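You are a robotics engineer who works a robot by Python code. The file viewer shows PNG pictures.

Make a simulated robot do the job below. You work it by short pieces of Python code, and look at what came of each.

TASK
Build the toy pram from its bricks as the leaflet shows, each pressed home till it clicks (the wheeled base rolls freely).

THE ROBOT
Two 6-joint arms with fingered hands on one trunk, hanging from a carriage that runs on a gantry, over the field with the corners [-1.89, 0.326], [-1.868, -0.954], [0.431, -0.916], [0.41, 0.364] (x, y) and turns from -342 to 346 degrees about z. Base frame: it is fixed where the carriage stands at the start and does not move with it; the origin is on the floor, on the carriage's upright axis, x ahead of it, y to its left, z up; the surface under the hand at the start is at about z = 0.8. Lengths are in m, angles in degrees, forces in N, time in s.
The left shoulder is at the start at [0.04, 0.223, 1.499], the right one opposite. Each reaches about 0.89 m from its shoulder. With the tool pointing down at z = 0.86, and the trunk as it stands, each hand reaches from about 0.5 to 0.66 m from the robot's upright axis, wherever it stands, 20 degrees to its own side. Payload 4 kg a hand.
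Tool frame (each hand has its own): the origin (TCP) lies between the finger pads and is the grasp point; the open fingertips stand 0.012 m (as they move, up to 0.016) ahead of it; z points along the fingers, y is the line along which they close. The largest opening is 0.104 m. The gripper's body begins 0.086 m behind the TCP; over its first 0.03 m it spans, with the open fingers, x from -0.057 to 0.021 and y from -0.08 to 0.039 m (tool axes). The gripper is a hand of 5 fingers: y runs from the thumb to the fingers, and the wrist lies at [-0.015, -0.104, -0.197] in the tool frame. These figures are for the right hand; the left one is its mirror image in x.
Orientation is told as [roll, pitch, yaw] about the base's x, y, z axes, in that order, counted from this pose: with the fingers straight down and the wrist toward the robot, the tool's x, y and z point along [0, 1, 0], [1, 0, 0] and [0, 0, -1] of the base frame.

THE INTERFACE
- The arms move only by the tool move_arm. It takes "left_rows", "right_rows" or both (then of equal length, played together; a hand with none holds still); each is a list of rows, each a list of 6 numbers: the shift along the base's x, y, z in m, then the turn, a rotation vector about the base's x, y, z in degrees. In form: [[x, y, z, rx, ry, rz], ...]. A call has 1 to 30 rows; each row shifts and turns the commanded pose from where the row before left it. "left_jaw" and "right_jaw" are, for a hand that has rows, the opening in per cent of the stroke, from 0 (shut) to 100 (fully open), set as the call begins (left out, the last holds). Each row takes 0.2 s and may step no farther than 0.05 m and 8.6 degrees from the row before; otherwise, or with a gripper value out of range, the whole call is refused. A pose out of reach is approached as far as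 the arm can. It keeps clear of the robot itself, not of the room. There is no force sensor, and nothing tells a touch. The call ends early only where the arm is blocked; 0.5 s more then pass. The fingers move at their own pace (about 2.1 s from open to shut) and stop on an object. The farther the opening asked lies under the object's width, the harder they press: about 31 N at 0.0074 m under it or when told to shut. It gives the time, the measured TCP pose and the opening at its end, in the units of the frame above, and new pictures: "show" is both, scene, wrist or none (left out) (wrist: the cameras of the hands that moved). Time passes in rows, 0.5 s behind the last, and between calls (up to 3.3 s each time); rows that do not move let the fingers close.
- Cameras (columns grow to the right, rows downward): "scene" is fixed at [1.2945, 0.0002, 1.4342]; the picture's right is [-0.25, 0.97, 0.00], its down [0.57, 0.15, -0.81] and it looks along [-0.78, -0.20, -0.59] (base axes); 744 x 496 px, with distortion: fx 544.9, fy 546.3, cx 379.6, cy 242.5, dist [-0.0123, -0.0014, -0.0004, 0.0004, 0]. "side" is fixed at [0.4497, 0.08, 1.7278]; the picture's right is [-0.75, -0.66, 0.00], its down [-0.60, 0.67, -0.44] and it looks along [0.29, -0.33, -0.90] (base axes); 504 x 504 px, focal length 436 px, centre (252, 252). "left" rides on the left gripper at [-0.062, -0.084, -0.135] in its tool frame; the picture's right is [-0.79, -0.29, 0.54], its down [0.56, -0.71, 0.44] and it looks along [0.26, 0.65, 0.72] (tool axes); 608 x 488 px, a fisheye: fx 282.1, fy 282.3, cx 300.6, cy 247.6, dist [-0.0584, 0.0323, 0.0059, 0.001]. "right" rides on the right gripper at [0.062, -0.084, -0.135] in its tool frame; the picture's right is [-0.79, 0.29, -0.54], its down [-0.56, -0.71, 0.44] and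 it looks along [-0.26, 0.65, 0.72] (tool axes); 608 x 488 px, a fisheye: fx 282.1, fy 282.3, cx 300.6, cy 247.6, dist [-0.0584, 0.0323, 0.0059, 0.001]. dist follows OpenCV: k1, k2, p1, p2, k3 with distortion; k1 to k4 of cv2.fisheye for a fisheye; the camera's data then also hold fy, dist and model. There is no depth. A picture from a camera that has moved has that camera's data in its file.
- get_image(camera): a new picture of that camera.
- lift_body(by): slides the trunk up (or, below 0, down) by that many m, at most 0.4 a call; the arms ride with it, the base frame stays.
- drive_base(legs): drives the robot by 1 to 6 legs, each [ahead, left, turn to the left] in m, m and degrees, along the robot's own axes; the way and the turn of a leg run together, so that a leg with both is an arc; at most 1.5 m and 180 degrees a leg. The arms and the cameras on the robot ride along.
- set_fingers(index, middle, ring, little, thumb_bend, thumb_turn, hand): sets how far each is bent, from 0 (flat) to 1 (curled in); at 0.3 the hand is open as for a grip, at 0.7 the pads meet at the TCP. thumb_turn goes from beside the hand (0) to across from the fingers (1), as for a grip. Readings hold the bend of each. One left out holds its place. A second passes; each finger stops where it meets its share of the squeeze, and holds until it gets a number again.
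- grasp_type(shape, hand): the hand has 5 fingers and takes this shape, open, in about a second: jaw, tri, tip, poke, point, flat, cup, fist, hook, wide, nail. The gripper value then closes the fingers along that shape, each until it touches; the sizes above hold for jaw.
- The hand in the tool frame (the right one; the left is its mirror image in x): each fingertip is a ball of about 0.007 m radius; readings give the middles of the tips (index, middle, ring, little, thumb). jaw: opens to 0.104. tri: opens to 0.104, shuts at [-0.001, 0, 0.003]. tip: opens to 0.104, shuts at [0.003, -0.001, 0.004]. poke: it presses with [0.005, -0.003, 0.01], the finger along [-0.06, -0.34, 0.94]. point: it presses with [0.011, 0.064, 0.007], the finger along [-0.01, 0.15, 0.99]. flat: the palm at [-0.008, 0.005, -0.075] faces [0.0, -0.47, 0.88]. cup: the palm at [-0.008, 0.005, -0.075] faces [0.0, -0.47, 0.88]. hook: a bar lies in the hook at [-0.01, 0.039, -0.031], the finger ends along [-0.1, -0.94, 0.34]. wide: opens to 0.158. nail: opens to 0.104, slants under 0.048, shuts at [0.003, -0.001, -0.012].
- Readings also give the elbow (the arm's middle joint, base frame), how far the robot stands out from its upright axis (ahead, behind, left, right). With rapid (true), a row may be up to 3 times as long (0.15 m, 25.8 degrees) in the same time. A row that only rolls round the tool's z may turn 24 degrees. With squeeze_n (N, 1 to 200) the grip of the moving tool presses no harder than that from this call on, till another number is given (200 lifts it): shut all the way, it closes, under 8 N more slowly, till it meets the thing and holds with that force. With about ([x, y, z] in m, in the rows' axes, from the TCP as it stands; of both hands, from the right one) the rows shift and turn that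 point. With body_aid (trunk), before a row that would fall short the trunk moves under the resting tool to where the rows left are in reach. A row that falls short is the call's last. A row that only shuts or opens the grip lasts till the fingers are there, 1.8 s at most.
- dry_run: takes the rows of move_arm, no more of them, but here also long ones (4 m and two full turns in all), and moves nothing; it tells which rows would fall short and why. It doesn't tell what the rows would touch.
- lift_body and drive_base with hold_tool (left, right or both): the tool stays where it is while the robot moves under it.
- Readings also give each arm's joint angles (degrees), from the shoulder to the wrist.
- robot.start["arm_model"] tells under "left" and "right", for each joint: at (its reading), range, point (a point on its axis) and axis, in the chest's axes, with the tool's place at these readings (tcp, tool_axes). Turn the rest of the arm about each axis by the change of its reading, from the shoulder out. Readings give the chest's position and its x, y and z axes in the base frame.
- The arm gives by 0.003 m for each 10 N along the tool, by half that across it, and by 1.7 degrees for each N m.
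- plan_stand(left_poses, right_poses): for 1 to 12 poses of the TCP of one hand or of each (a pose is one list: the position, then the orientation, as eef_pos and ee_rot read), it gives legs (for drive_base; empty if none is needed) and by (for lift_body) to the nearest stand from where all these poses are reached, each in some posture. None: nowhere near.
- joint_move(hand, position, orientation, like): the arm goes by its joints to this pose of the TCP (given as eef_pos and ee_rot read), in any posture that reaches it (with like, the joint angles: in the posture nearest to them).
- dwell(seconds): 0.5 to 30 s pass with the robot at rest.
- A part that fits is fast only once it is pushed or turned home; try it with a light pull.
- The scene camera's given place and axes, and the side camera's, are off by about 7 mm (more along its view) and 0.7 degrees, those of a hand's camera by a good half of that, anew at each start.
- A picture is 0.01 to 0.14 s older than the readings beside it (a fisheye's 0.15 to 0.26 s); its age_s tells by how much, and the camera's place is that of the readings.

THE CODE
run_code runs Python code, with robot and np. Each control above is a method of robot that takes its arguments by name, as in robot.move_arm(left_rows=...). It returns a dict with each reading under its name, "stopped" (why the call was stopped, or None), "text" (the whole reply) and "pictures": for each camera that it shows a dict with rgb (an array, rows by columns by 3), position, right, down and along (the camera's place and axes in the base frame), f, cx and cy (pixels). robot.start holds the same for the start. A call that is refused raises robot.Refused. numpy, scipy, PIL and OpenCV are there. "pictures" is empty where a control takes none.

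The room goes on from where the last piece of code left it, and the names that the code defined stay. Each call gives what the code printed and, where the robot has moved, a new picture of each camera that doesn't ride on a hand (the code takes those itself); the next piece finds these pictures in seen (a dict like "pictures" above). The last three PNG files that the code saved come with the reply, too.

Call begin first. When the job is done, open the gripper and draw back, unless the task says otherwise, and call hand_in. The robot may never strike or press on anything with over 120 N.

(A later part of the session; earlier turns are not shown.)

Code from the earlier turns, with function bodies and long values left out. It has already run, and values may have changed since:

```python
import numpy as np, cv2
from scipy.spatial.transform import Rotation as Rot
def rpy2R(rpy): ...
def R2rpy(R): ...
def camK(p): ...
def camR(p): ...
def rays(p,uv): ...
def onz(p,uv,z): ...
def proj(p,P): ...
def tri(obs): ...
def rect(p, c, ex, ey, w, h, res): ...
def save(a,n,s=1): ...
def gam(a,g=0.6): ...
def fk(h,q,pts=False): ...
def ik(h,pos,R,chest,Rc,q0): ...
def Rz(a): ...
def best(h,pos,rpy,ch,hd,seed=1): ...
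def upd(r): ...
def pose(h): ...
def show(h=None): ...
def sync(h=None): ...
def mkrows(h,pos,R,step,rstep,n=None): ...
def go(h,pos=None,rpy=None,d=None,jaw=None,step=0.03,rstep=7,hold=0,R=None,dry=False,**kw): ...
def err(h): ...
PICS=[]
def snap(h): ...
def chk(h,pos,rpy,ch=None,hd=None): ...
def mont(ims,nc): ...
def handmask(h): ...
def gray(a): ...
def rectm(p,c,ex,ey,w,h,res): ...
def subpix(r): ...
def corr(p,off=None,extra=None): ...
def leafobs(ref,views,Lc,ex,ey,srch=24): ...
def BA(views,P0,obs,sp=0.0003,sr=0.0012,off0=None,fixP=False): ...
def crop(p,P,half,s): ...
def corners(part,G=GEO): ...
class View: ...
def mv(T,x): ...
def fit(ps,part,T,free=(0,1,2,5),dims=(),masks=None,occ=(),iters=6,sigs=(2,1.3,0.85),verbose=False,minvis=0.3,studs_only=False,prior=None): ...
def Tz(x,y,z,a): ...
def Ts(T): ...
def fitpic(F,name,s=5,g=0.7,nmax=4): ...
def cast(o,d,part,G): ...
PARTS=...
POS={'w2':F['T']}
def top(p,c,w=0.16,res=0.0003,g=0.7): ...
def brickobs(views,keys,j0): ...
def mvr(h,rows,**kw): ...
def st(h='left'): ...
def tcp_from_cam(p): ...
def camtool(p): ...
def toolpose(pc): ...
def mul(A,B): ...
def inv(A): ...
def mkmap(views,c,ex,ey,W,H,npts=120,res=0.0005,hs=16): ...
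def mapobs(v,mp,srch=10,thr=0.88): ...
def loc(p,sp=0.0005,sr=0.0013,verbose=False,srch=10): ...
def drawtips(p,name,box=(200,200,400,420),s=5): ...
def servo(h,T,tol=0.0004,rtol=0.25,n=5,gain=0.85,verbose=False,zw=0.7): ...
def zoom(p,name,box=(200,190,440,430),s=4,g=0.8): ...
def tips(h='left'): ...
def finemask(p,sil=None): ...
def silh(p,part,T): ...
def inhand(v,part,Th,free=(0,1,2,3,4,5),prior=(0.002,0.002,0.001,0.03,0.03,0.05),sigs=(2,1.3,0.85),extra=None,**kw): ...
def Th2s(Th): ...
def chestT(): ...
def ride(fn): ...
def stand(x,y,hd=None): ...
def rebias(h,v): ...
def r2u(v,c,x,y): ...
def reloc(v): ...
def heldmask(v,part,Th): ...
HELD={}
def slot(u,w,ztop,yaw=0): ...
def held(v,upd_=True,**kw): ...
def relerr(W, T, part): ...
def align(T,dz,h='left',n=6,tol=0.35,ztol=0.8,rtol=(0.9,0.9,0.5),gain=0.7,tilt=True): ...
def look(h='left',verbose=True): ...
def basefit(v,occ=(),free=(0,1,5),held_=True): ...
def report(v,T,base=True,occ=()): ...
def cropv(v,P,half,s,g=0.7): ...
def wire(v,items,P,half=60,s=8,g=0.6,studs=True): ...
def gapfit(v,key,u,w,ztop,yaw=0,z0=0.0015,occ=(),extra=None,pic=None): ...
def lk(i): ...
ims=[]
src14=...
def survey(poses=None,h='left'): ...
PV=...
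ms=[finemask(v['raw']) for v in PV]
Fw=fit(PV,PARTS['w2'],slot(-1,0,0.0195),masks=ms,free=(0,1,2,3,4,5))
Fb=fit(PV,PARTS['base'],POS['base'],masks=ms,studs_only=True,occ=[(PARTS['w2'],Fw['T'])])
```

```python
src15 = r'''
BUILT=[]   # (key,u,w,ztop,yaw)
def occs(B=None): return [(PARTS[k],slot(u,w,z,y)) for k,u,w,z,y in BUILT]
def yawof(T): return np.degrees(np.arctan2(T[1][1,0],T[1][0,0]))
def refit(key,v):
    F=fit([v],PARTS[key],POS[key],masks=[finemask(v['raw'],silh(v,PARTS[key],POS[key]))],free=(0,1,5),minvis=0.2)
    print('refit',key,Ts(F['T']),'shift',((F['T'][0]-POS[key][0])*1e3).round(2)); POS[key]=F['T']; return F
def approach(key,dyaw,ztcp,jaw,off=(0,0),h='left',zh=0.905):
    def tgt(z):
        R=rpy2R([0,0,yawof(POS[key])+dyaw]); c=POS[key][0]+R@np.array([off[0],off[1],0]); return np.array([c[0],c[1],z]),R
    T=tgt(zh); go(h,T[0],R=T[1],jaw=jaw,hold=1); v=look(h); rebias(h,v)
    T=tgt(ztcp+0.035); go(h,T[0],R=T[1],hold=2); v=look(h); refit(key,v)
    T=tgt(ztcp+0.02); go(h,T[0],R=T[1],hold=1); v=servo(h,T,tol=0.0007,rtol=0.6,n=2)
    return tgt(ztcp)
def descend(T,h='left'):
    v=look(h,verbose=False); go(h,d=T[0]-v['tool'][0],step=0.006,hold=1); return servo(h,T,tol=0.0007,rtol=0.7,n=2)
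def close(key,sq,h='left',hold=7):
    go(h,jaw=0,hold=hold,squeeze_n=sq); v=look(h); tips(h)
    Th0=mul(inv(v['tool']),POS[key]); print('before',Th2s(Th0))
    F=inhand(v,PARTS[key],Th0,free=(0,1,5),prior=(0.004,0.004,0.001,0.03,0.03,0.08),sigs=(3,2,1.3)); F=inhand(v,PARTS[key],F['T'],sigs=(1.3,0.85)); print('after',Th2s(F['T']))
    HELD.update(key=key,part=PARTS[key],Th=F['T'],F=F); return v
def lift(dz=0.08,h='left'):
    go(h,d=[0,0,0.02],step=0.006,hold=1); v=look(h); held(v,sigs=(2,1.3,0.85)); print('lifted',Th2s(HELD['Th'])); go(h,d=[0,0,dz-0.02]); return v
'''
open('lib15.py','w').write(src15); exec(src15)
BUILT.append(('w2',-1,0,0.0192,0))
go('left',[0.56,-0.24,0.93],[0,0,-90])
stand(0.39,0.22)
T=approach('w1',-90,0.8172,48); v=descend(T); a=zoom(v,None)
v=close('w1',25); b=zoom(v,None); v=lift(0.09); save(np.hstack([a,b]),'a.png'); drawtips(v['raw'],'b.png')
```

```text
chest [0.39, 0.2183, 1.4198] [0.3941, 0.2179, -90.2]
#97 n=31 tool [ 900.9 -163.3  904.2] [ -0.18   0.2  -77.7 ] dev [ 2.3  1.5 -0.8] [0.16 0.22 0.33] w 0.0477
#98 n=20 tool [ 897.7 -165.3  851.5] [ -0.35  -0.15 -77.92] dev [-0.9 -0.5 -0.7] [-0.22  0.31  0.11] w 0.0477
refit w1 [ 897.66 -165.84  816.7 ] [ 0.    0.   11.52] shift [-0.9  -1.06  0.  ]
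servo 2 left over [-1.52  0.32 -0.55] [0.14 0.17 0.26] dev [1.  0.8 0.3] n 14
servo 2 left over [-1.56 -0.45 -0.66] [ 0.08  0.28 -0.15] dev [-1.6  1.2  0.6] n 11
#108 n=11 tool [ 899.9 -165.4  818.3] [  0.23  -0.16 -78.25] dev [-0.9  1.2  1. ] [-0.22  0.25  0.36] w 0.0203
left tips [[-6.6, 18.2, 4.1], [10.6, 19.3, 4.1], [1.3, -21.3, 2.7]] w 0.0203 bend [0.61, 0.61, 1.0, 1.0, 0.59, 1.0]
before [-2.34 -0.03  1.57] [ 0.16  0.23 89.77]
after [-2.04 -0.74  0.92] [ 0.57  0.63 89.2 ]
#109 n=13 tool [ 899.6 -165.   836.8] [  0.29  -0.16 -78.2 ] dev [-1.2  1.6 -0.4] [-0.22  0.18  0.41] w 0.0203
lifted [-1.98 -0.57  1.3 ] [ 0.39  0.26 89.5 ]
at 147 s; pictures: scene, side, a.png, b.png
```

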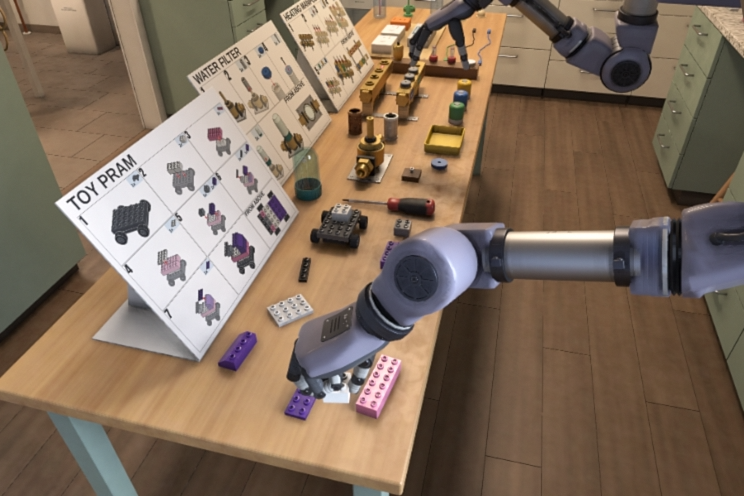

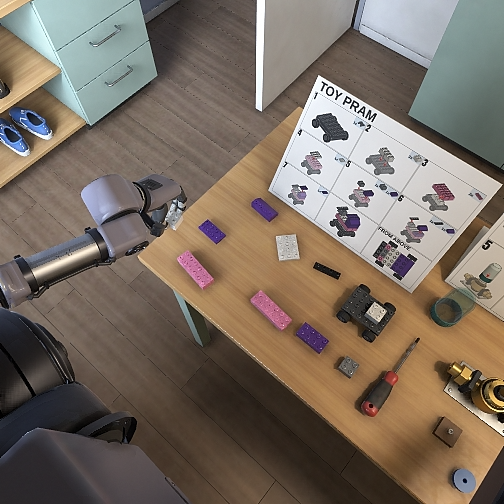

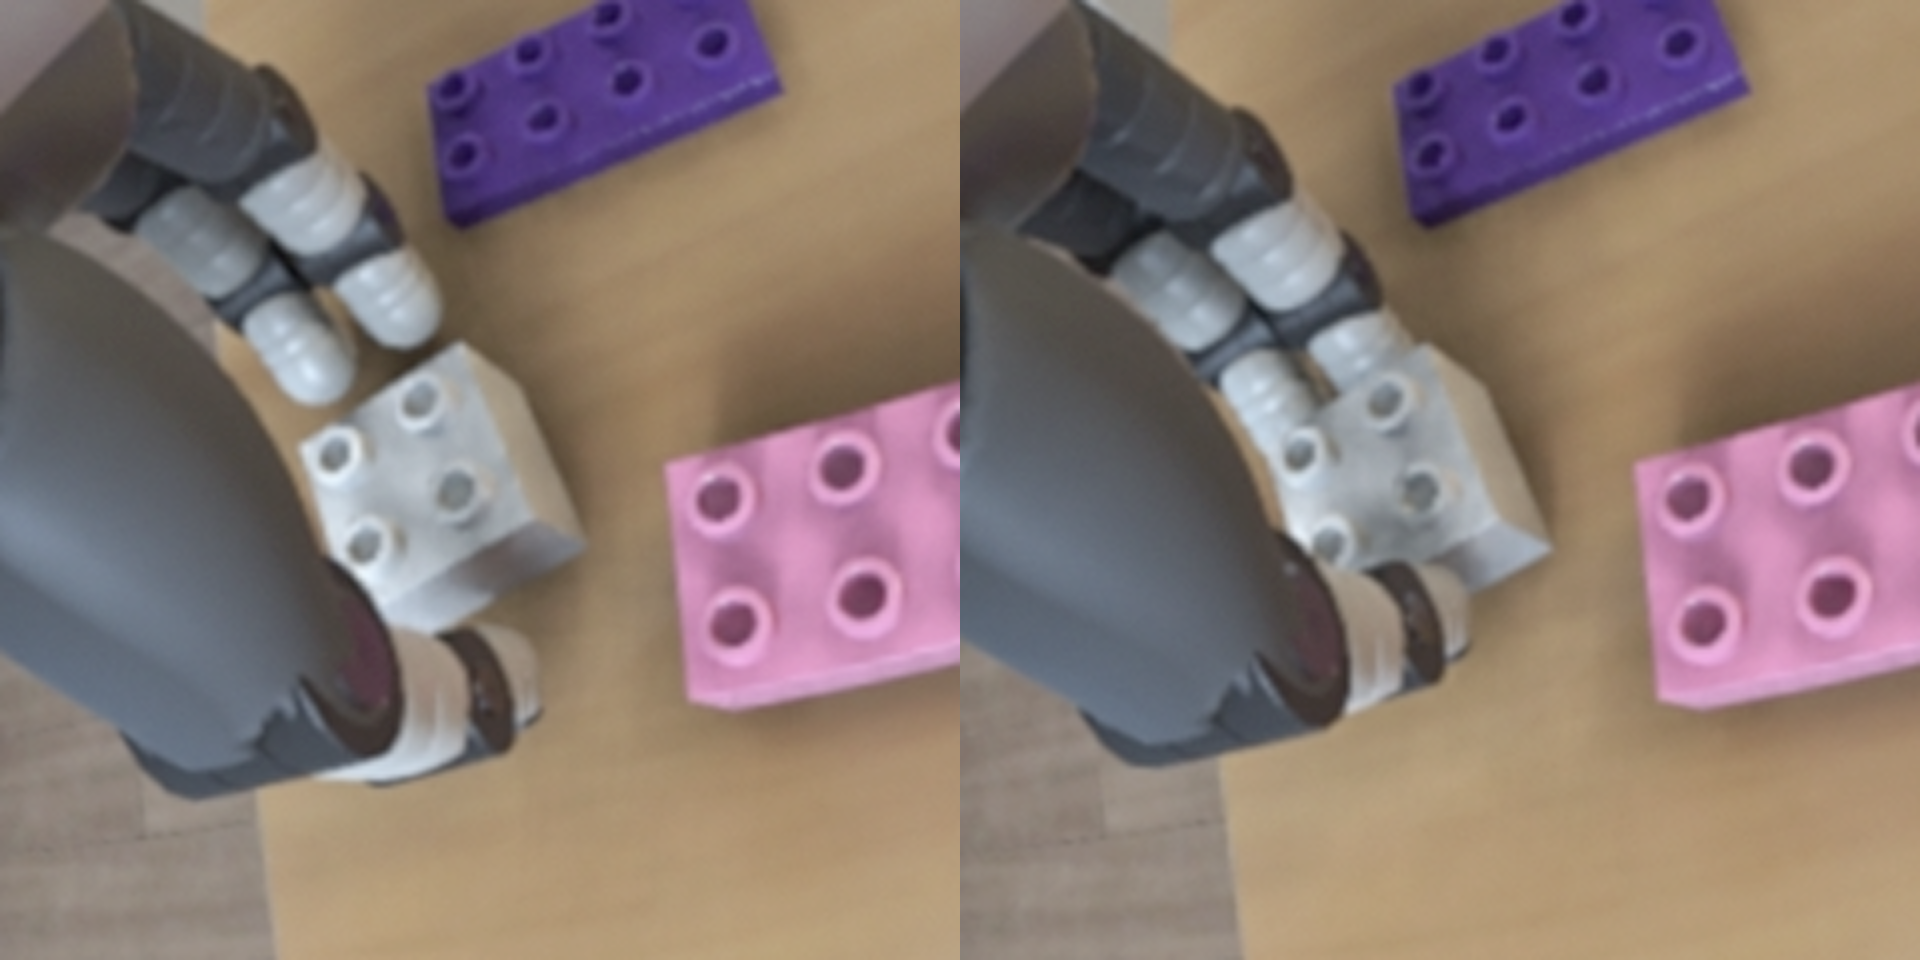

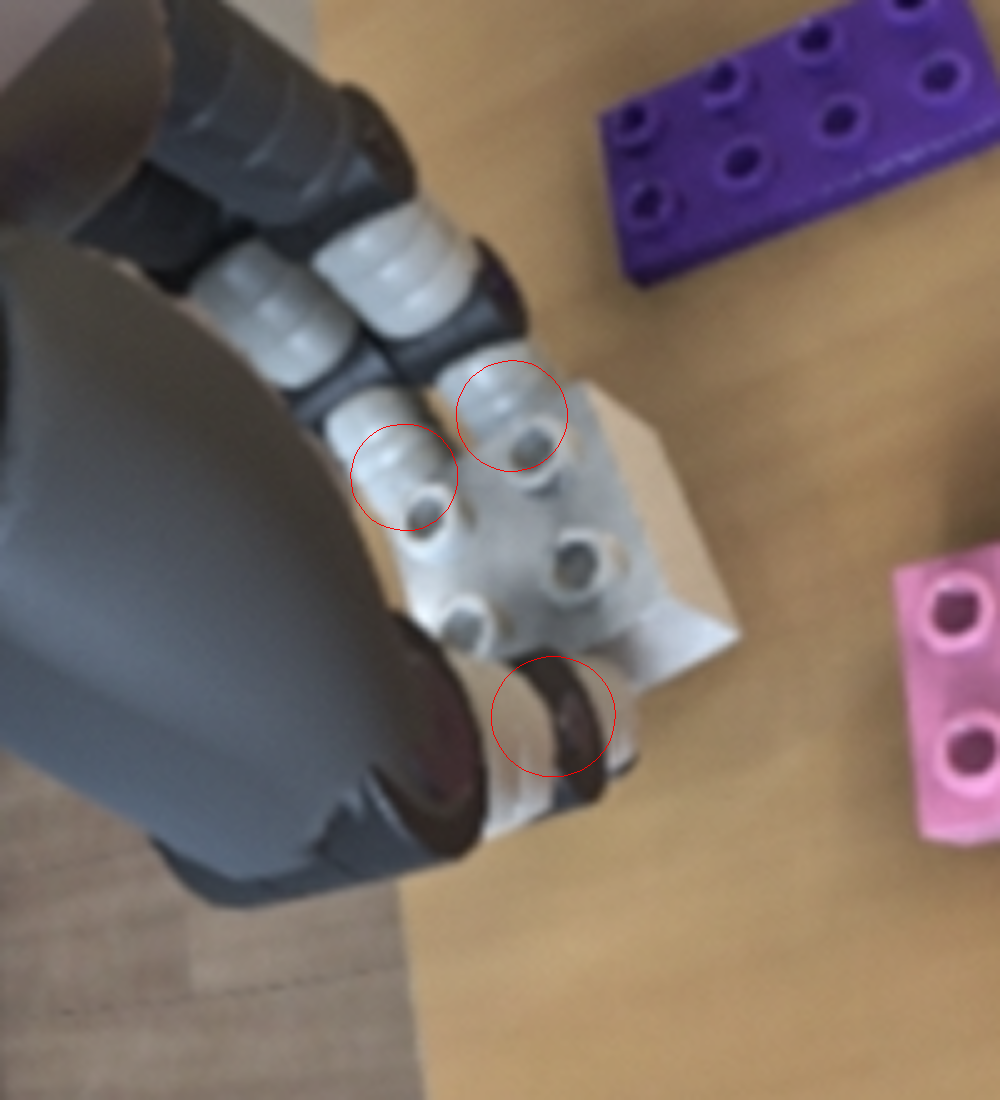

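```python
src16 = r'''
def partmask(v,items,dil=5):
    m=np.zeros(v['rgb'].shape[:2],np.uint8)
    for part,T in items:
        uv=proj(v,corners(part)@T[1].T+T[0]); cv2.fillConvexPoly(m,cv2.convexHull(np.round(uv).astype(np.int32)),255)
    return cv2.dilate(m,np.ones((dil,dil),np.uint8))
def held(v,upd_=True,**kw):
    oc=[(p,mul(inv(v['tool']),T)) for p,T in occs()]
    G=inhand(v,HELD['part'],HELD['Th'],sigs=kw.pop('sigs',(1.3,0.85)),occ=oc,**kw)
    if upd_: HELD['Th']=G['T']
    HELD['F']=G; return mul(v['tool'],G['T'])
def pramfit(vs,held_=True,keys=None,free=(0,1,5),setit=True,verbose=True,sigs=(2,1.3,0.85)):
    # the base's pose from each built part and from the base's own studs
    out=[]; ms=[heldmask(v,HELD['part'] if held_ else None,HELD.get('Th')) for v in vs]; O=occs()
    items=[('base',0,0,0,0)]+BUILT
    for j,(k,u,w,z,y) in enumerate(items):
        if keys and k not in keys: continue
        T=slot(u,w,z,y); oc=[o for i,o in enumerate(O) if i!=j-1]
        try: F=fit(vs,PARTS[k],T,masks=ms,studs_only=True,sigs=sigs,free=free,minvis=0.05,occ=oc,prior=(0.003,0.003,0.002,0.02,0.02,0.03),iters=5)
        except Exception as e: continue
        if not F['V']: continue
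        d=POS['base'][1].T@(F['T'][0]-T[0]); a=Rot.from_matrix(F['T'][1]@T[1].T).as_rotvec()[2]; sd=F['sd']
        out.append((k,u,w,d,a,sd[0],sd[1],sd[-1]))
        if verbose: print('   ',k,(d*1e3).round(2),round(np.degrees(a),2),'sd',(sd[:2]*1e3).round(2),round(np.degrees(sd[-1]),2))
    A=[];b=[]
    for k,u,w,d,a,sx,sy,sa in out:
        sx=np.hypot(sx,0.0001);sy=np.hypot(sy,0.0001);sa=np.hypot(sa,0.001)
        A+=[np.array([1,0,-w*.016])/sx,np.array([0,1,u*.016])/sy,np.array([0,0,1])/sa]; b+=[d[0]/sx,d[1]/sy,a/sa]
    x=np.linalg.lstsq(np.array(A),np.array(b),rcond=None)[0]
    B=mul(POS['base'],(np.array([x[0],x[1],0]),Rz(np.degrees(x[2]))))
    if verbose: print('  pram',Ts(B),'moved',(x[:2]*1e3).round(2),round(np.degrees(x[2]),2))
    if setit: POS['base']=B
    return B
def carry(T,dz,h='left',off=(0,0)):
    G=mul((T[0]+[0,0,dz]+POS['base'][1]@[off[0],off[1],0],T[1]),inv(HELD['Th'])); go(h,G[0],R=G[1],hold=2); v=look(h); rebias(h,v); return v
def shift(T,x,y): return (T[0]+POS['base'][1]@np.array([x,y,0]),T[1])
'''
open('lib16.py','w').write(src16); exec(src16)
go('left',[0.70,-0.25,0.93],[0,0,-88])
stand(0.24,0.22)
TG=slot(1,0,0.0192)
v1=carry(TG,0.05,off=(0.04,0)); v2=carry(TG,0.035,off=(0.003,0))
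pramfit([v1,v2]); TG=slot(1,0,0.0192)
v=align(shift(TG,0.003,0),0.03,n=2,tol=0.8); v=align(shift(TG,0.0025,0),0.008,n=2,tol=0.8); pramfit([v],setit=False)
fitpic(HELD['F'],'b.png',s=6); zoom(v,'a.png')
```

```text
chest [0.2366, 0.2209, 1.42] [0.2375, 0.2199, -90.6]
#110 n=86 tool [ 520.6 -304.4  901.7] [ -0.18  -0.44 -87.92] dev [0.8 1.4 1.2] [-0.06  0.44 -0.05] w 0.0202
#111 n=68 tool [ 483.  -306.2  884.9] [  0.34  -0.26 -87.89] dev [ 0.1  0.7 -0.6] [ 0.14 -0.08 -0.02] w 0.0202
    base [-0.18  0.16  0.  ] -0.03 sd [0.07 0.07] 0.08
    w2 [-0.18  0.14  0.  ] -0.04 sd [0.07 0.06] 0.24
  pram [ 461.69 -306.75  830.  ] [0.  0.  1.6] moved [-0.18  0.15] -0.03
  #112 n=68 err [ 0.23  0.64 34.74] [-0.05 -0.36  0.2 ] dev [ 0. -0. -0.] [-0. -0. -0.] inhand [-2.21 -0.68  0.96] [ 0.21 -0.02 89.69]
  #113 n=67 err [ 0.04 -0.49 30.38] [-0.13 -0.35  0.15] dev [ 0.1 -0.5  0.4] [-0.05  0.04 -0.04] inhand [-2.21 -0.69  0.95] [ 0.18 -0.05 89.68]
  #114 n=67 err [ 0.51 -0.46 30.46] [-0.17 -0.4   0.15] dev [ 0.1 -0.5  0.4] [-0.05  0.04 -0.04] inhand [-2.24 -0.73  0.87] [ 0.14 -0.1  89.68]
  #115 n=63 err [-0.01 -0.47  8.6 ] [ 0.05 -0.27  0.08] dev [-0.1 -0.8  1.3] [0.05 0.04 0.01] inhand [-2.01 -0.55  1.17] [ 0.26  0.04 89.55]
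    base [-0.17  0.23  0.  ] 0.07 sd [0.09 0.12] 0.17
    w2 [-0.02  0.06  0.  ] 0.09 sd [0.08 0.07] 0.29
  pram [ 461.59 -306.62  830.  ] [0.  0.  1.7] moved [-0.09  0.14] 0.1
at 155 s; pictures: scene, side, b.png, a.png
```

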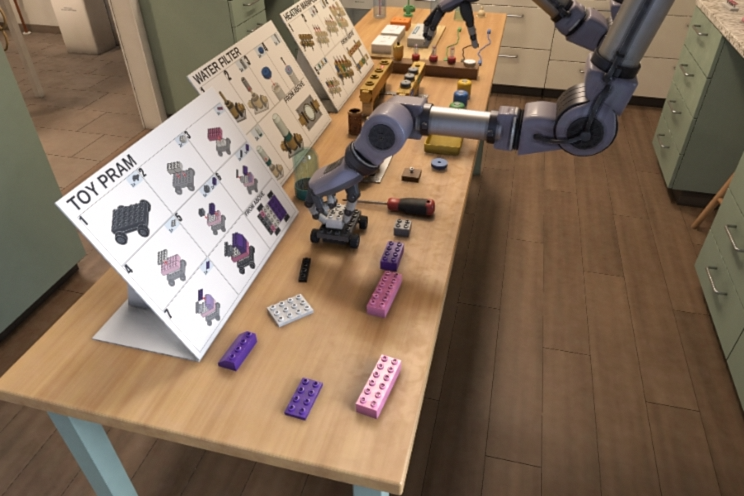

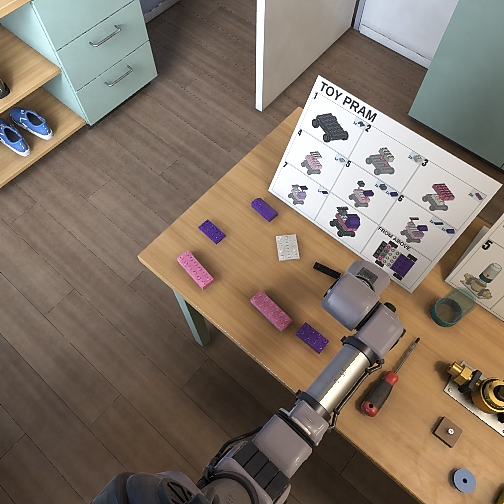

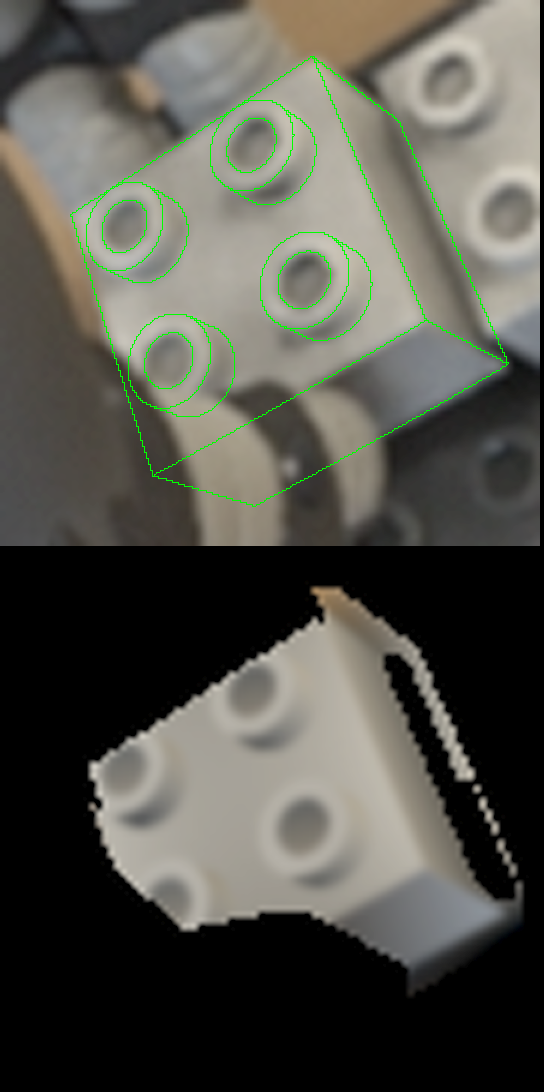

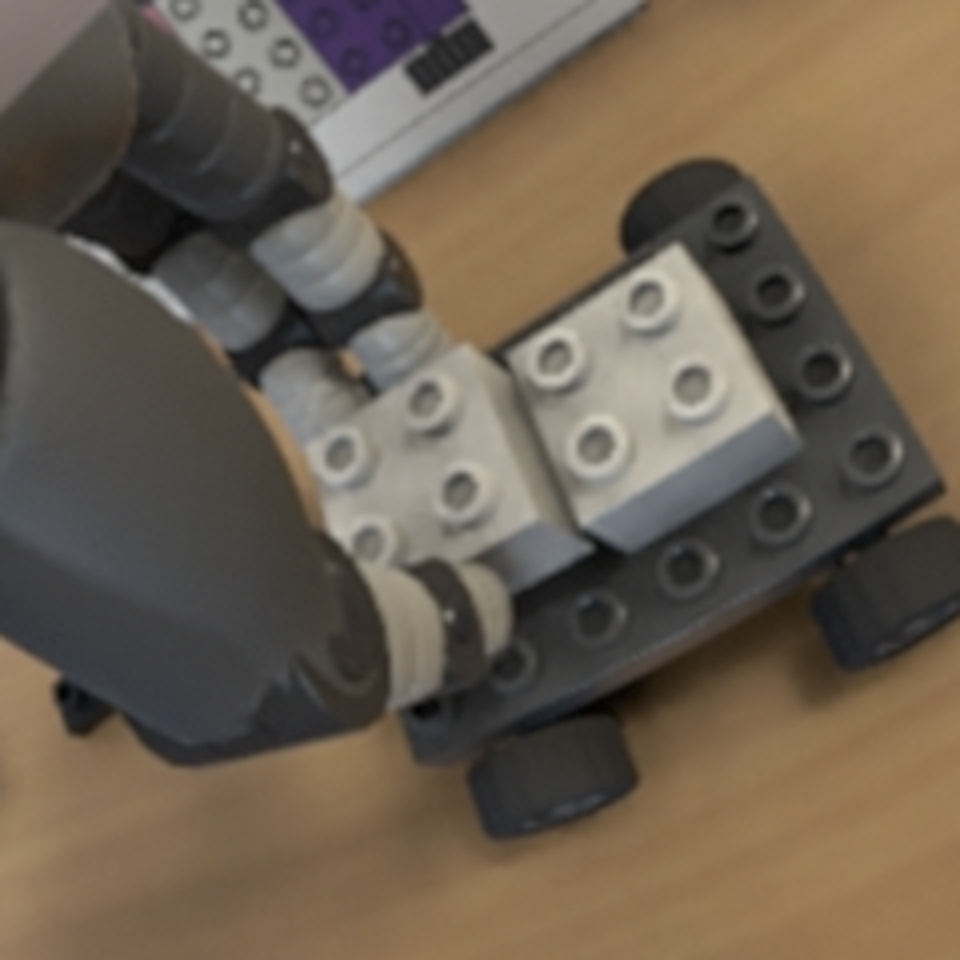

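```python
src17 = r'''
def rep2(v,slotargs,keys=None):
    W=held(v); B0=POS['base']
    try: B=pramfit([v],keys=keys,setit=False,verbose=False,sigs=(1.3,0.85))
    except Exception: B=B0
    T=mul(B,mul(inv(B0),slot(*slotargs))); d,r=relerr(W,T,HELD['part'])
    ray=W[0]-np.array(v['position']); ray=B[1].T@ray/-ray[2]
    t=(d[:2]@ray[:2])/(ray[:2]@ray[:2]); zl=d[2]+t
    print(f"#{v['id']} rel",d.round(2),'zlock',round(zl,2),r.round(1),'dev',v['dev'].round(1),'inhand',Th2s(HELD['Th']),'pram',((B[0]-B0[0])*1e3)[:2].round(1),round(yawof(B)-yawof(B0),2))
    return d,r,zl,B
def lower(slotargs,n=4,step=0.0015,keys=None,h='left'):
    z0=None
    for i in range(n):
        go(h,d=[0,0,-step],hold=1); v=look(h,verbose=False); d,r,zl,B=rep2(v,slotargs,keys)
    return v
def push(slotargs,n,step=0.002,comp=(-0.17,0.5),keys=None,stop=0.75,h='left',maxdev=19):
    for i in range(n):
        go(h,d=[comp[0]*step,comp[1]*step,-step],hold=1); PUSHED[:]+=np.array([comp[0]*step,comp[1]*step,-step]); v=look(h,verbose=False); d,r,zl,B=rep2(v,slotargs,keys)
        if zl<stop or v['dev'][2]>maxdev: break
    return v
PUSHED=np.zeros(3)
def unpush(h='left',keep=0.0):
    go(h,d=-PUSHED*(1-keep),step=0.004,hold=1); PUSHED[:]=0
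'''
open('lib17.py','w').write(src17); exec(src17)
SA=(1,0,0.0192,0)
v=align(shift(TG,0.0003,0.0003),0.0065,n=5,tol=0.35)
v=lower(SA,3); a=zoom(v,None)
v=push(SA,7); save(np.hstack([a,zoom(v,None)]),'a.png')
```

```text
#116 n=63 err [ 2.17 -0.7   8.66] [ 0.12 -0.26  0.11] dev [-0.1 -0.8  1.3] [0.05 0.04 0.01] inhand [-2.03 -0.59  1.11] [ 0.33  0.04 89.59]
  #117 n=64 err [ 1.   -1.8   5.77] [-0.46  0.2   0.54] dev [ 1.1 -2.1  1.1] [-0.01  0.02 -0.  ] inhand [-2.1  -0.27  1.64] [-0.19  0.52 90.03]
  #118 n=64 err [-1.47 -0.13  5.64] [0.07 0.49 0.92] dev [ 0.3 -3.  -0.9] [-0.25  0.03  0.34] inhand [-2.65 -0.95  0.54] [ 0.31  0.8  90.39]
  #119 n=62 err [-0.84  1.68  6.01] [ 0.27 -0.21  0.49] dev [-0.3 -1.4 -1.2] [-0.21 -0.01  0.49] inhand [-2.58 -0.99  0.43] [ 0.47  0.43 90.36]
  #120 n=63 err [2.01 0.55 5.54] [ 0.55 -0.87 -0.28] dev [ 1.2 -1.  -1.3] [-0.22 -0.2   0.13] inhand [-2.11 -0.58  1.23] [ 0.77 -0.03 90.24]
  #121 n=63 err [1.37 0.21 5.87] [ 0.26 -0.93 -0.38] dev [ 2.2 -0.5 -1.4] [ 0.19 -0.69 -0.02] inhand [-1.95 -0.27  1.68] [ 0.42 -0.11 90.13]
#122 rel [0.26 0.39 6.31] zlock 6.1 [-0.   0.1 -0. ] dev [ 0.7 -0.9 -0.4] inhand [-2.5  -0.79  0.8 ] [ 0.24  0.41 90.48] pram [-1.   0.1] 0.02
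#123 rel [ 0.59 -0.17  4.63] zlock 5.28 [-0.6 -0.4  2. ] dev [ 0.9 -1.1 -0.2] inhand [-3.08 -0.63  1.18] [-0.2  -0.04 92.49] pram [-1.6  0.1] -0.04
#124 rel [0.58 0.01 4.15] zlock 4.6 [-0.6 -0.7  2.2] dev [ 1.1 -1.3  0.3] inhand [-3.27 -0.99  0.61] [-0.23 -0.37 92.68] pram [-1.5  0.1] -0.03
#125 rel [ 0.11 -0.11  3.66] zlock 3.87 [-0.1  0.1  0.3] dev [ 1.5 -2.5  1.5] inhand [-2.9  -1.08  0.32] [ 0.26  0.47 91.7 ] pram [-0.9  0. ] 0.92
#126 rel [-0.2  -0.08  3.64] zlock 3.57 [-0.6  0.8  0.4] dev [ 1.8 -3.4  3.2] inhand [-3.   -1.17  0.06] [-0.03  1.15 91.78] pram [-0.9  0. ] 0.87
#127 rel [-0.2   0.04  3.51] zlock 3.31 [-0.4  1.1  0.3] dev [ 2.1 -4.3  4.8] inhand [-2.95 -1.22 -0.19] [ 0.25  1.5  91.77] pram [-1.   0.1] 0.95
#128 rel [ 0.3  -0.58  1.19] zlock 2.05 [-0.9  1.1  0.2] dev [ 2.3 -5.3  5.2] inhand [-2.58 -0.68  0.49] [-0.08  1.45 91.59] pram [-1.3  0. ] 0.82
#129 rel [-0.07 -0.68 -0.32] zlock 0.36 [-1.   0.6  0. ] dev [ 1.6 -6.5  5.4] inhand [-2.65 -0.8   0.24] [-0.13  1.02 91.46] pram [-1.8  0. ] 0.95
at 163 s; pictures: scene, side, a.png
```

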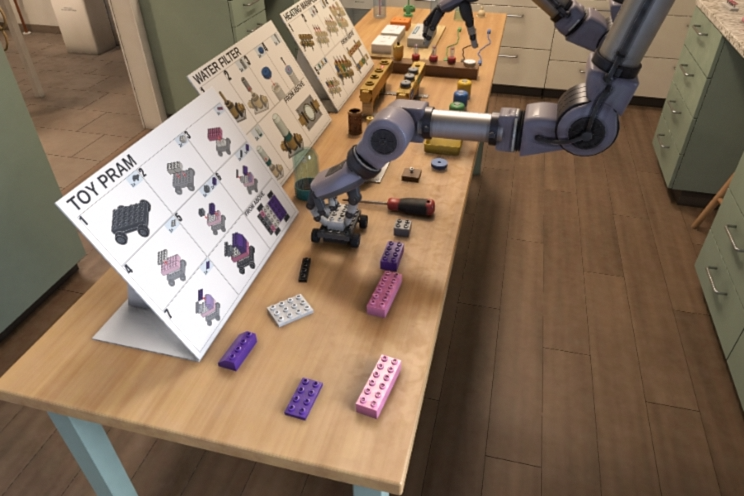

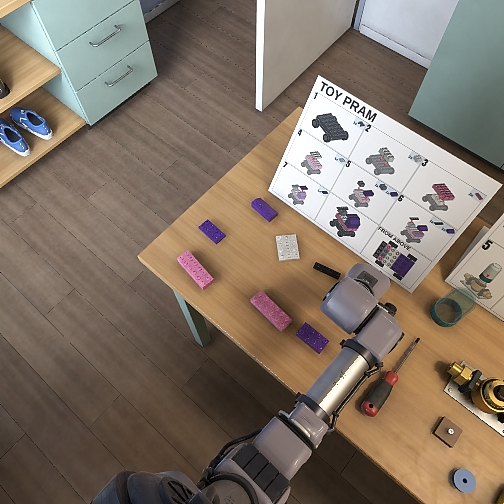

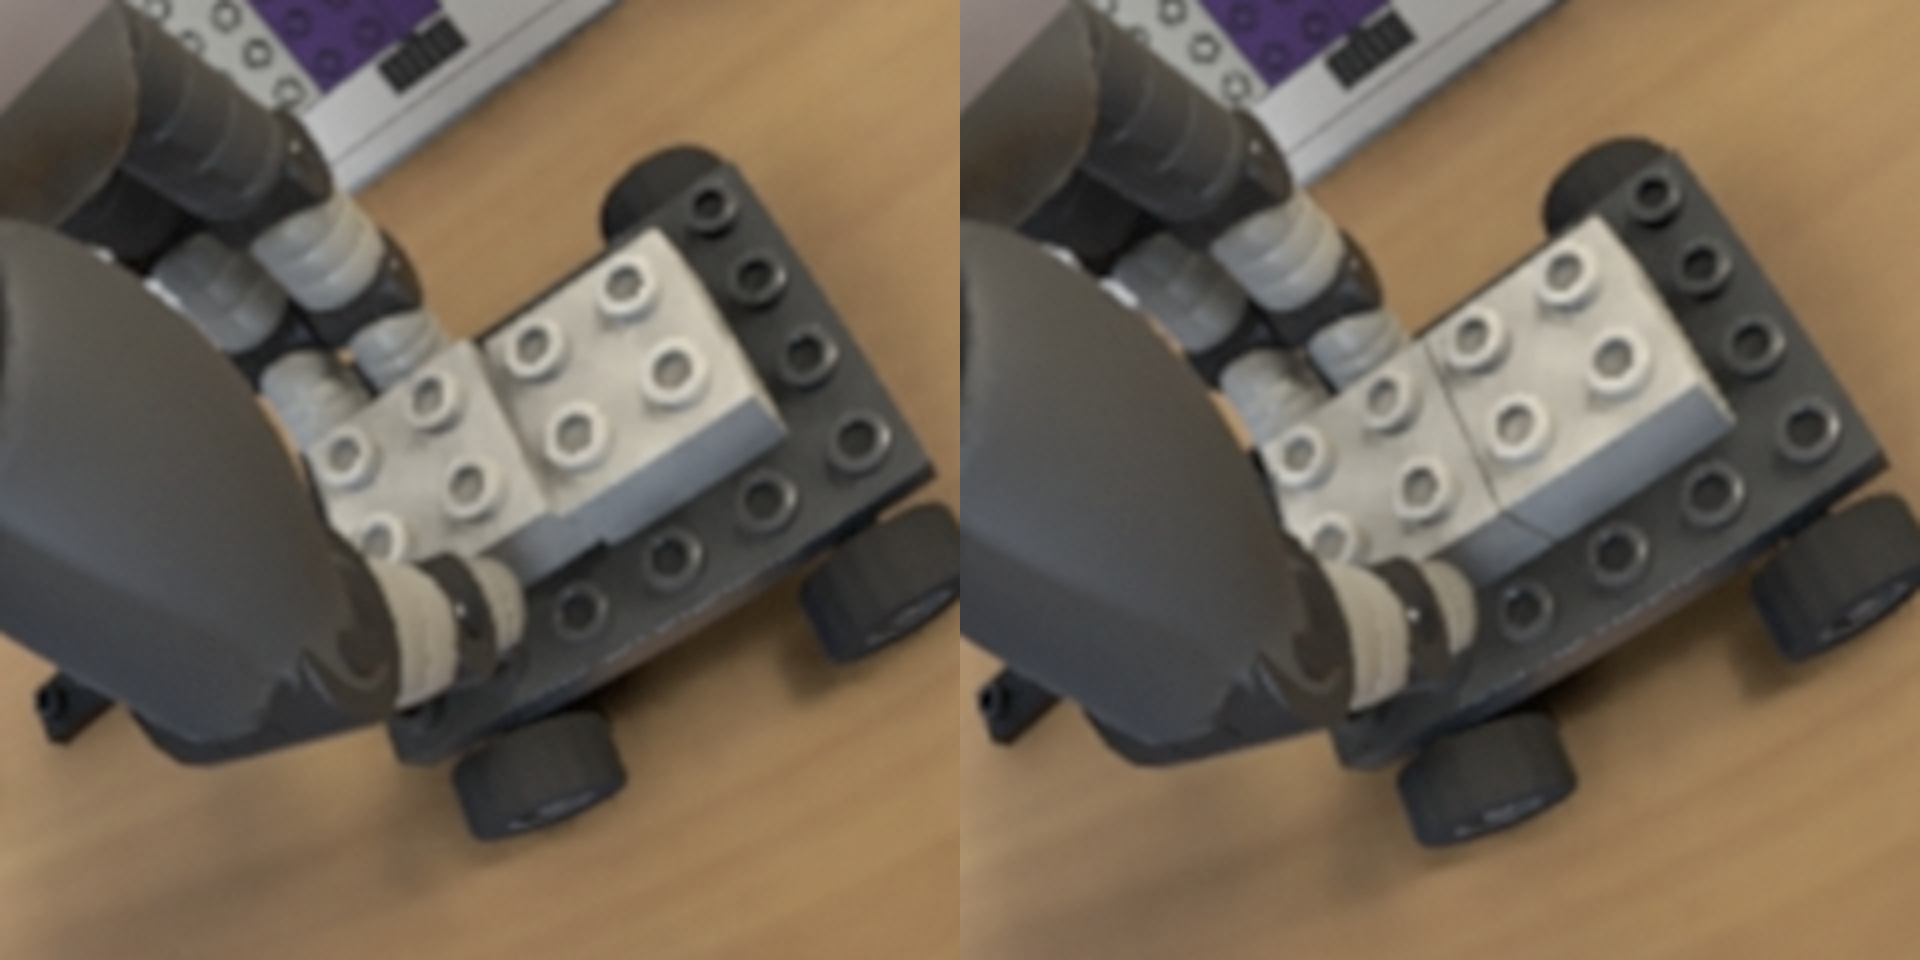

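```python
v=push(SA,3,stop=-9,comp=(-0.17,0.3))
go('left',d=[0.002,-0.0075,0.010],step=0.004,hold=1); PUSHED[:]=0; v=look(); rep2(v,SA)
go('left',jaw=50,hold=4); go('left',d=[0,0,0.04],step=0.01)
BUILT.append(('w1',)+SA)
src18 = r'''
def check(PV,keys=None,name='a.png',half=85,s=5.5):
    B=pramfit(PV,held_=False,verbose=False); ms=[finemask(v['raw']) for v in PV]; O=occs(); print('pram',Ts(B))
    for j,(k,u,w,z,y) in enumerate([('base',0,0,0,0)]+BUILT):
        if keys and k not in keys: continue
        T=slot(u,w,z,y); oc=[o for i,o in enumerate(O) if i!=j-1]
        try:
            F=fit(PV,PARTS[k],T,masks=ms,studs_only=True,free=(0,1,2,3,4,5),occ=oc,minvis=0.1,sigs=(1.3,0.85),prior=(.003,.003,.003,.03,.03,.03))
            print('  ',k,'off',(B[1].T@(F['T'][0]-T[0])*1e3).round(2),(B[1].T@Rot.from_matrix(F['T'][1]@T[1].T).as_rotvec(degrees=True)).round(2),'sd',(F['sd'][:3]*1e3).round(2),len(F['V']))
        except Exception as e: print('  ',k,'not seen')
    c=POS['base'][0]+[0,0,max([0]+[b[3] for b in BUILT])*0.5]
    save(mont([cropv(v,c,half,s) for v in PV],2),name)
def std_survey(dz=0.0):
    b=POS['base'][0]-[0.462,-0.307,0.83]+[0,0,dz]
    return survey([(np.array(p)+b,r) for p,r in (([0.535,-0.30,0.885],[0,0,-90]),([0.52,-0.335,0.885],[0,0,-130]),([0.52,-0.25,0.885],[-20,0,-60]),([0.535,-0.255,0.875],[-30,0,-90]))])
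'''
open('lib18.py','w').write(src18); exec(src18)
PV=std_survey(); check(PV)
```

```text
#130 rel [-0.22 -0.13  0.26] zlock 0.23 [-0.5  0.5 -0.3] dev [ 1.9 -6.9  7.5] inhand [-2.8  -0.98 -0.33] [ 0.45  0.85 91.08] pram [-1.8  0. ] 0.9
#131 rel [ 0.06 -0.26  0.06] zlock 0.38 [-0.4  0.2 -0.2] dev [ 2.2 -7.4  9.4] inhand [-2.56 -0.78 -0.18] [ 0.59  0.64 91.14] pram [-1.8  0.1] 0.93
#132 rel [ 0.04 -0.19  0.32] zlock 0.55 [-0.4 -0.  -0.3] dev [ 2.7 -8.  11.2] inhand [-2.65 -0.84 -0.67] [ 0.71  0.39 91.12] pram [-1.7  0.1] 0.98
#133 n=61 tool [ 480.  -307.5  849.4] [  0.38  -0.43 -88.81] dev [ 2.  -1.2  1.7] [-0.1  -0.26  0.08] w 0.0211
#133 rel [-0.14 -0.16  0.53] zlock 0.59 [-0.6  0.3 -0.1] dev [ 2.  -1.2  1.7] inhand [-2.73 -1.65 -0.33] [-0.17  0.64 91.25] pram [-0.4  0.1] 0.95
pram [ 461.58 -306.99  830.  ] [0.   0.   2.63]
   base off [-0.12 -0.   -0.06] [-0.39  0.48 -0.06] sd [0.07 0.08 0.16] 4
   w2 off [-0.11 -0.14 -0.15] [-0.7  -0.12  0.  ] sd [0.06 0.08 0.12] 4
   w1 off [-0.02 -0.32 -0.38] [-0.63 -0.14 -0.07] sd [0.06 0.09 0.13] 4
at 176 s; pictures: scene, side, a.png
```

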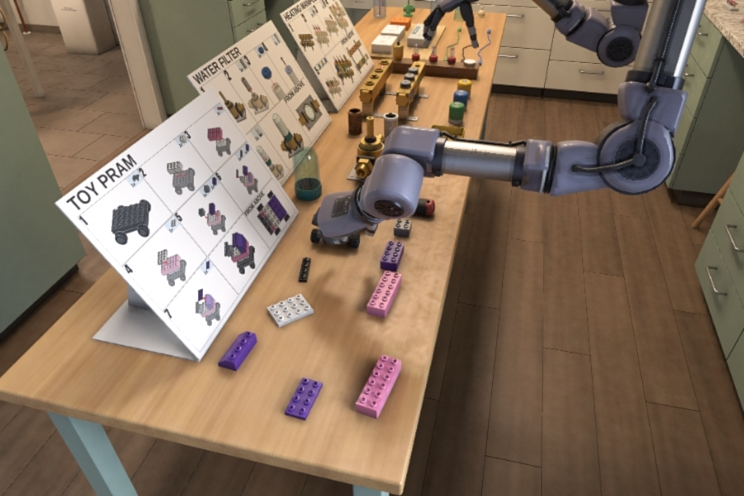

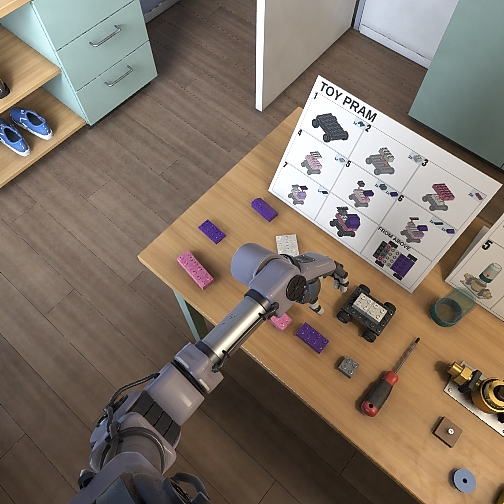

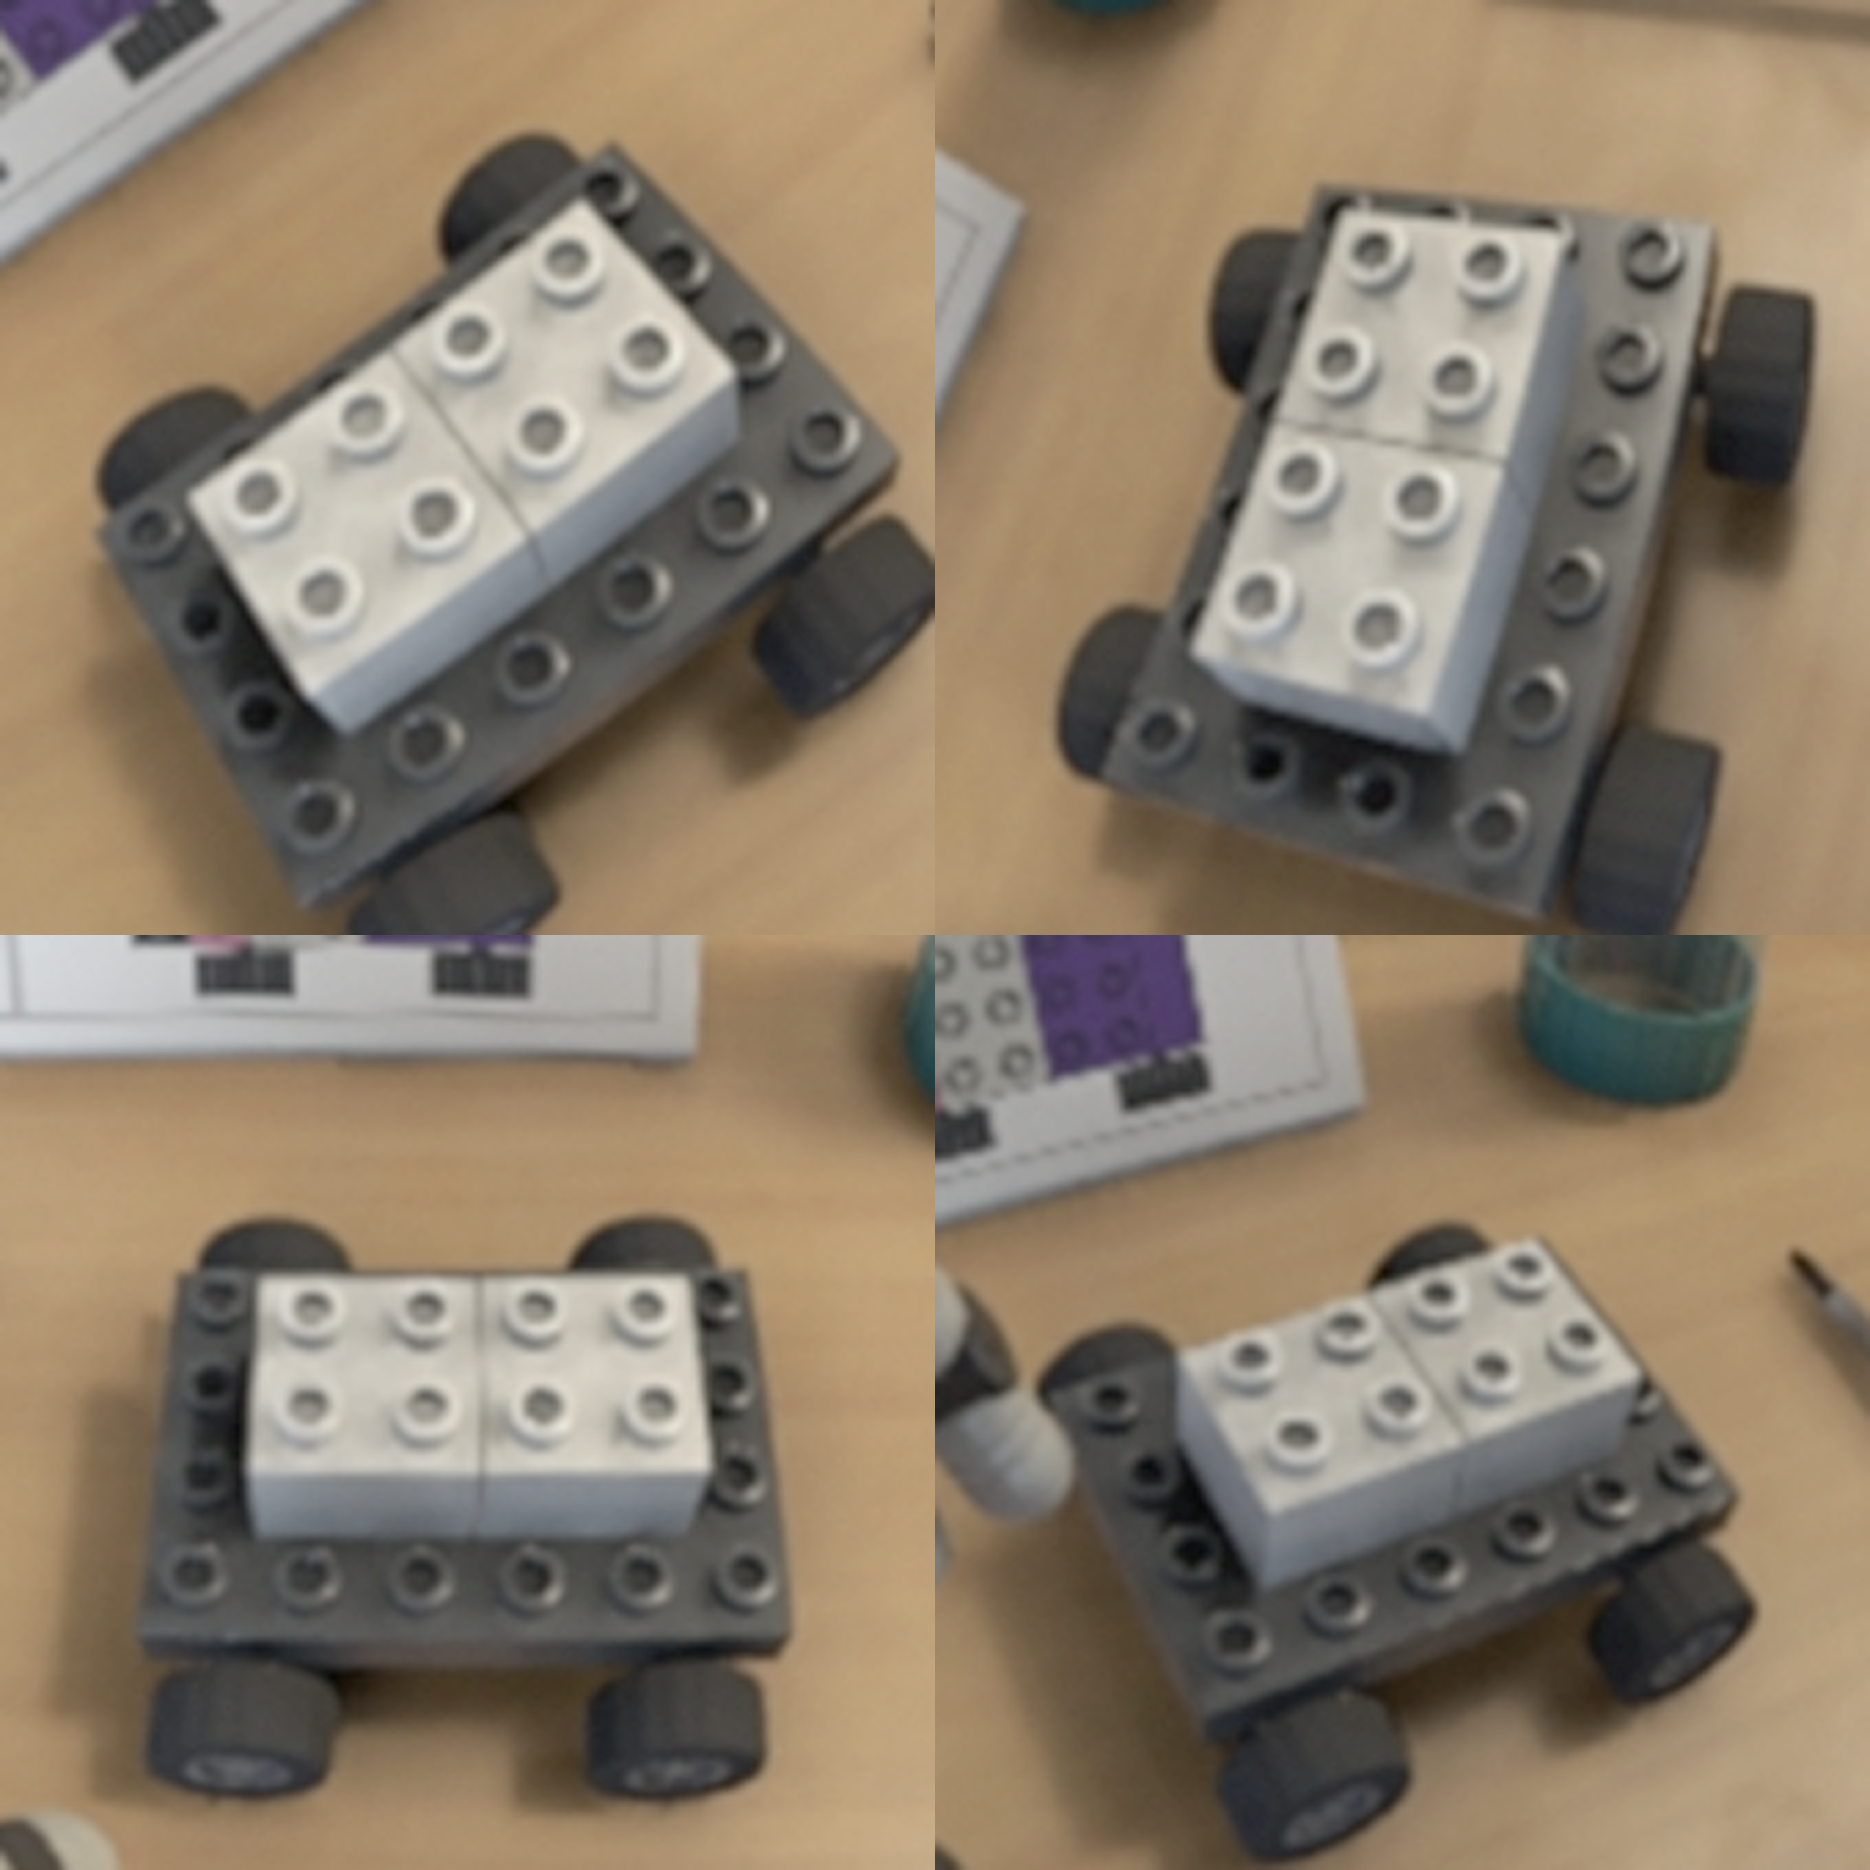

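```python
go('left',[0.58,-0.22,0.93],[0,0,-90])
stand(0.36,0.25)
T=approach('pink1',-90,0.8178,50,off=(0.001,0)); v=descend(T); a=zoom(v,None)
v=close('pink1',25); b=zoom(v,None); v=lift(0.11); save(np.hstack([a,b]),'a.png'); fitpic(HELD['F'],'b.png')
```

```text
chest [0.3583, 0.2512, 1.4192] [0.3586, 0.2493, -90.6]
#138 n=98 tool [ 815.6 -133.7  905.2] [  0.45   0.04 -96.88] dev [ 0.9 -2.3  0.2] [-0.02 -0.45  0.54] w 0.0529
#139 n=79 tool [ 813.3 -130.9  852.6] [ -0.07  -0.16 -97.45] dev [-1.5  0.5 -0.2] [-0.15  0.09 -0.03] w 0.0529
refit pink1 [ 813.24 -131.57  816.7 ] [ 0.    0.   -7.33] shift [-0.5  -0.38  0.  ]
servo 1 left over [-0.06 -0.06 -0.99] [0.07 0.03 0.06] dev [-0.9  0.6  1.1] n 69
servo 2 left over [-0.03 -0.23  1.83] [-0.19 -0.06  0.11] dev [ 0.   0.3 -1. ] n 38
#146 n=53 tool [ 814.4 -132.   817.5] [  0.01  -0.14 -97.39] dev [ 0.2 -0.2  0.5] [-0.06  0.2  -0.16] w 0.0228
left tips [[-7.7, 19.5, 4.0], [10.0, 19.5, 3.8], [0.9, -20.6, 2.7]] w 0.0228 bend [0.61, 0.61, 1.0, 1.0, 0.59, 1.0]
before [-1.2  -0.24  0.79] [ 0.14  0.01 90.06]
after [-0.82 -0.14  0.59] [-0.04  0.11 89.53]
#147 n=67 tool [ 814.8 -132.3  835.9] [  0.1   -0.15 -97.35] dev [ 0.6 -0.6 -1.1] [-0.09  0.11 -0.11] w 0.0228
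lifted [-1.03 -0.38 -0.02] [ 0.37 -0.97 89.5 ]
at 191 s; pictures: scene, side, a.png, b.png
```

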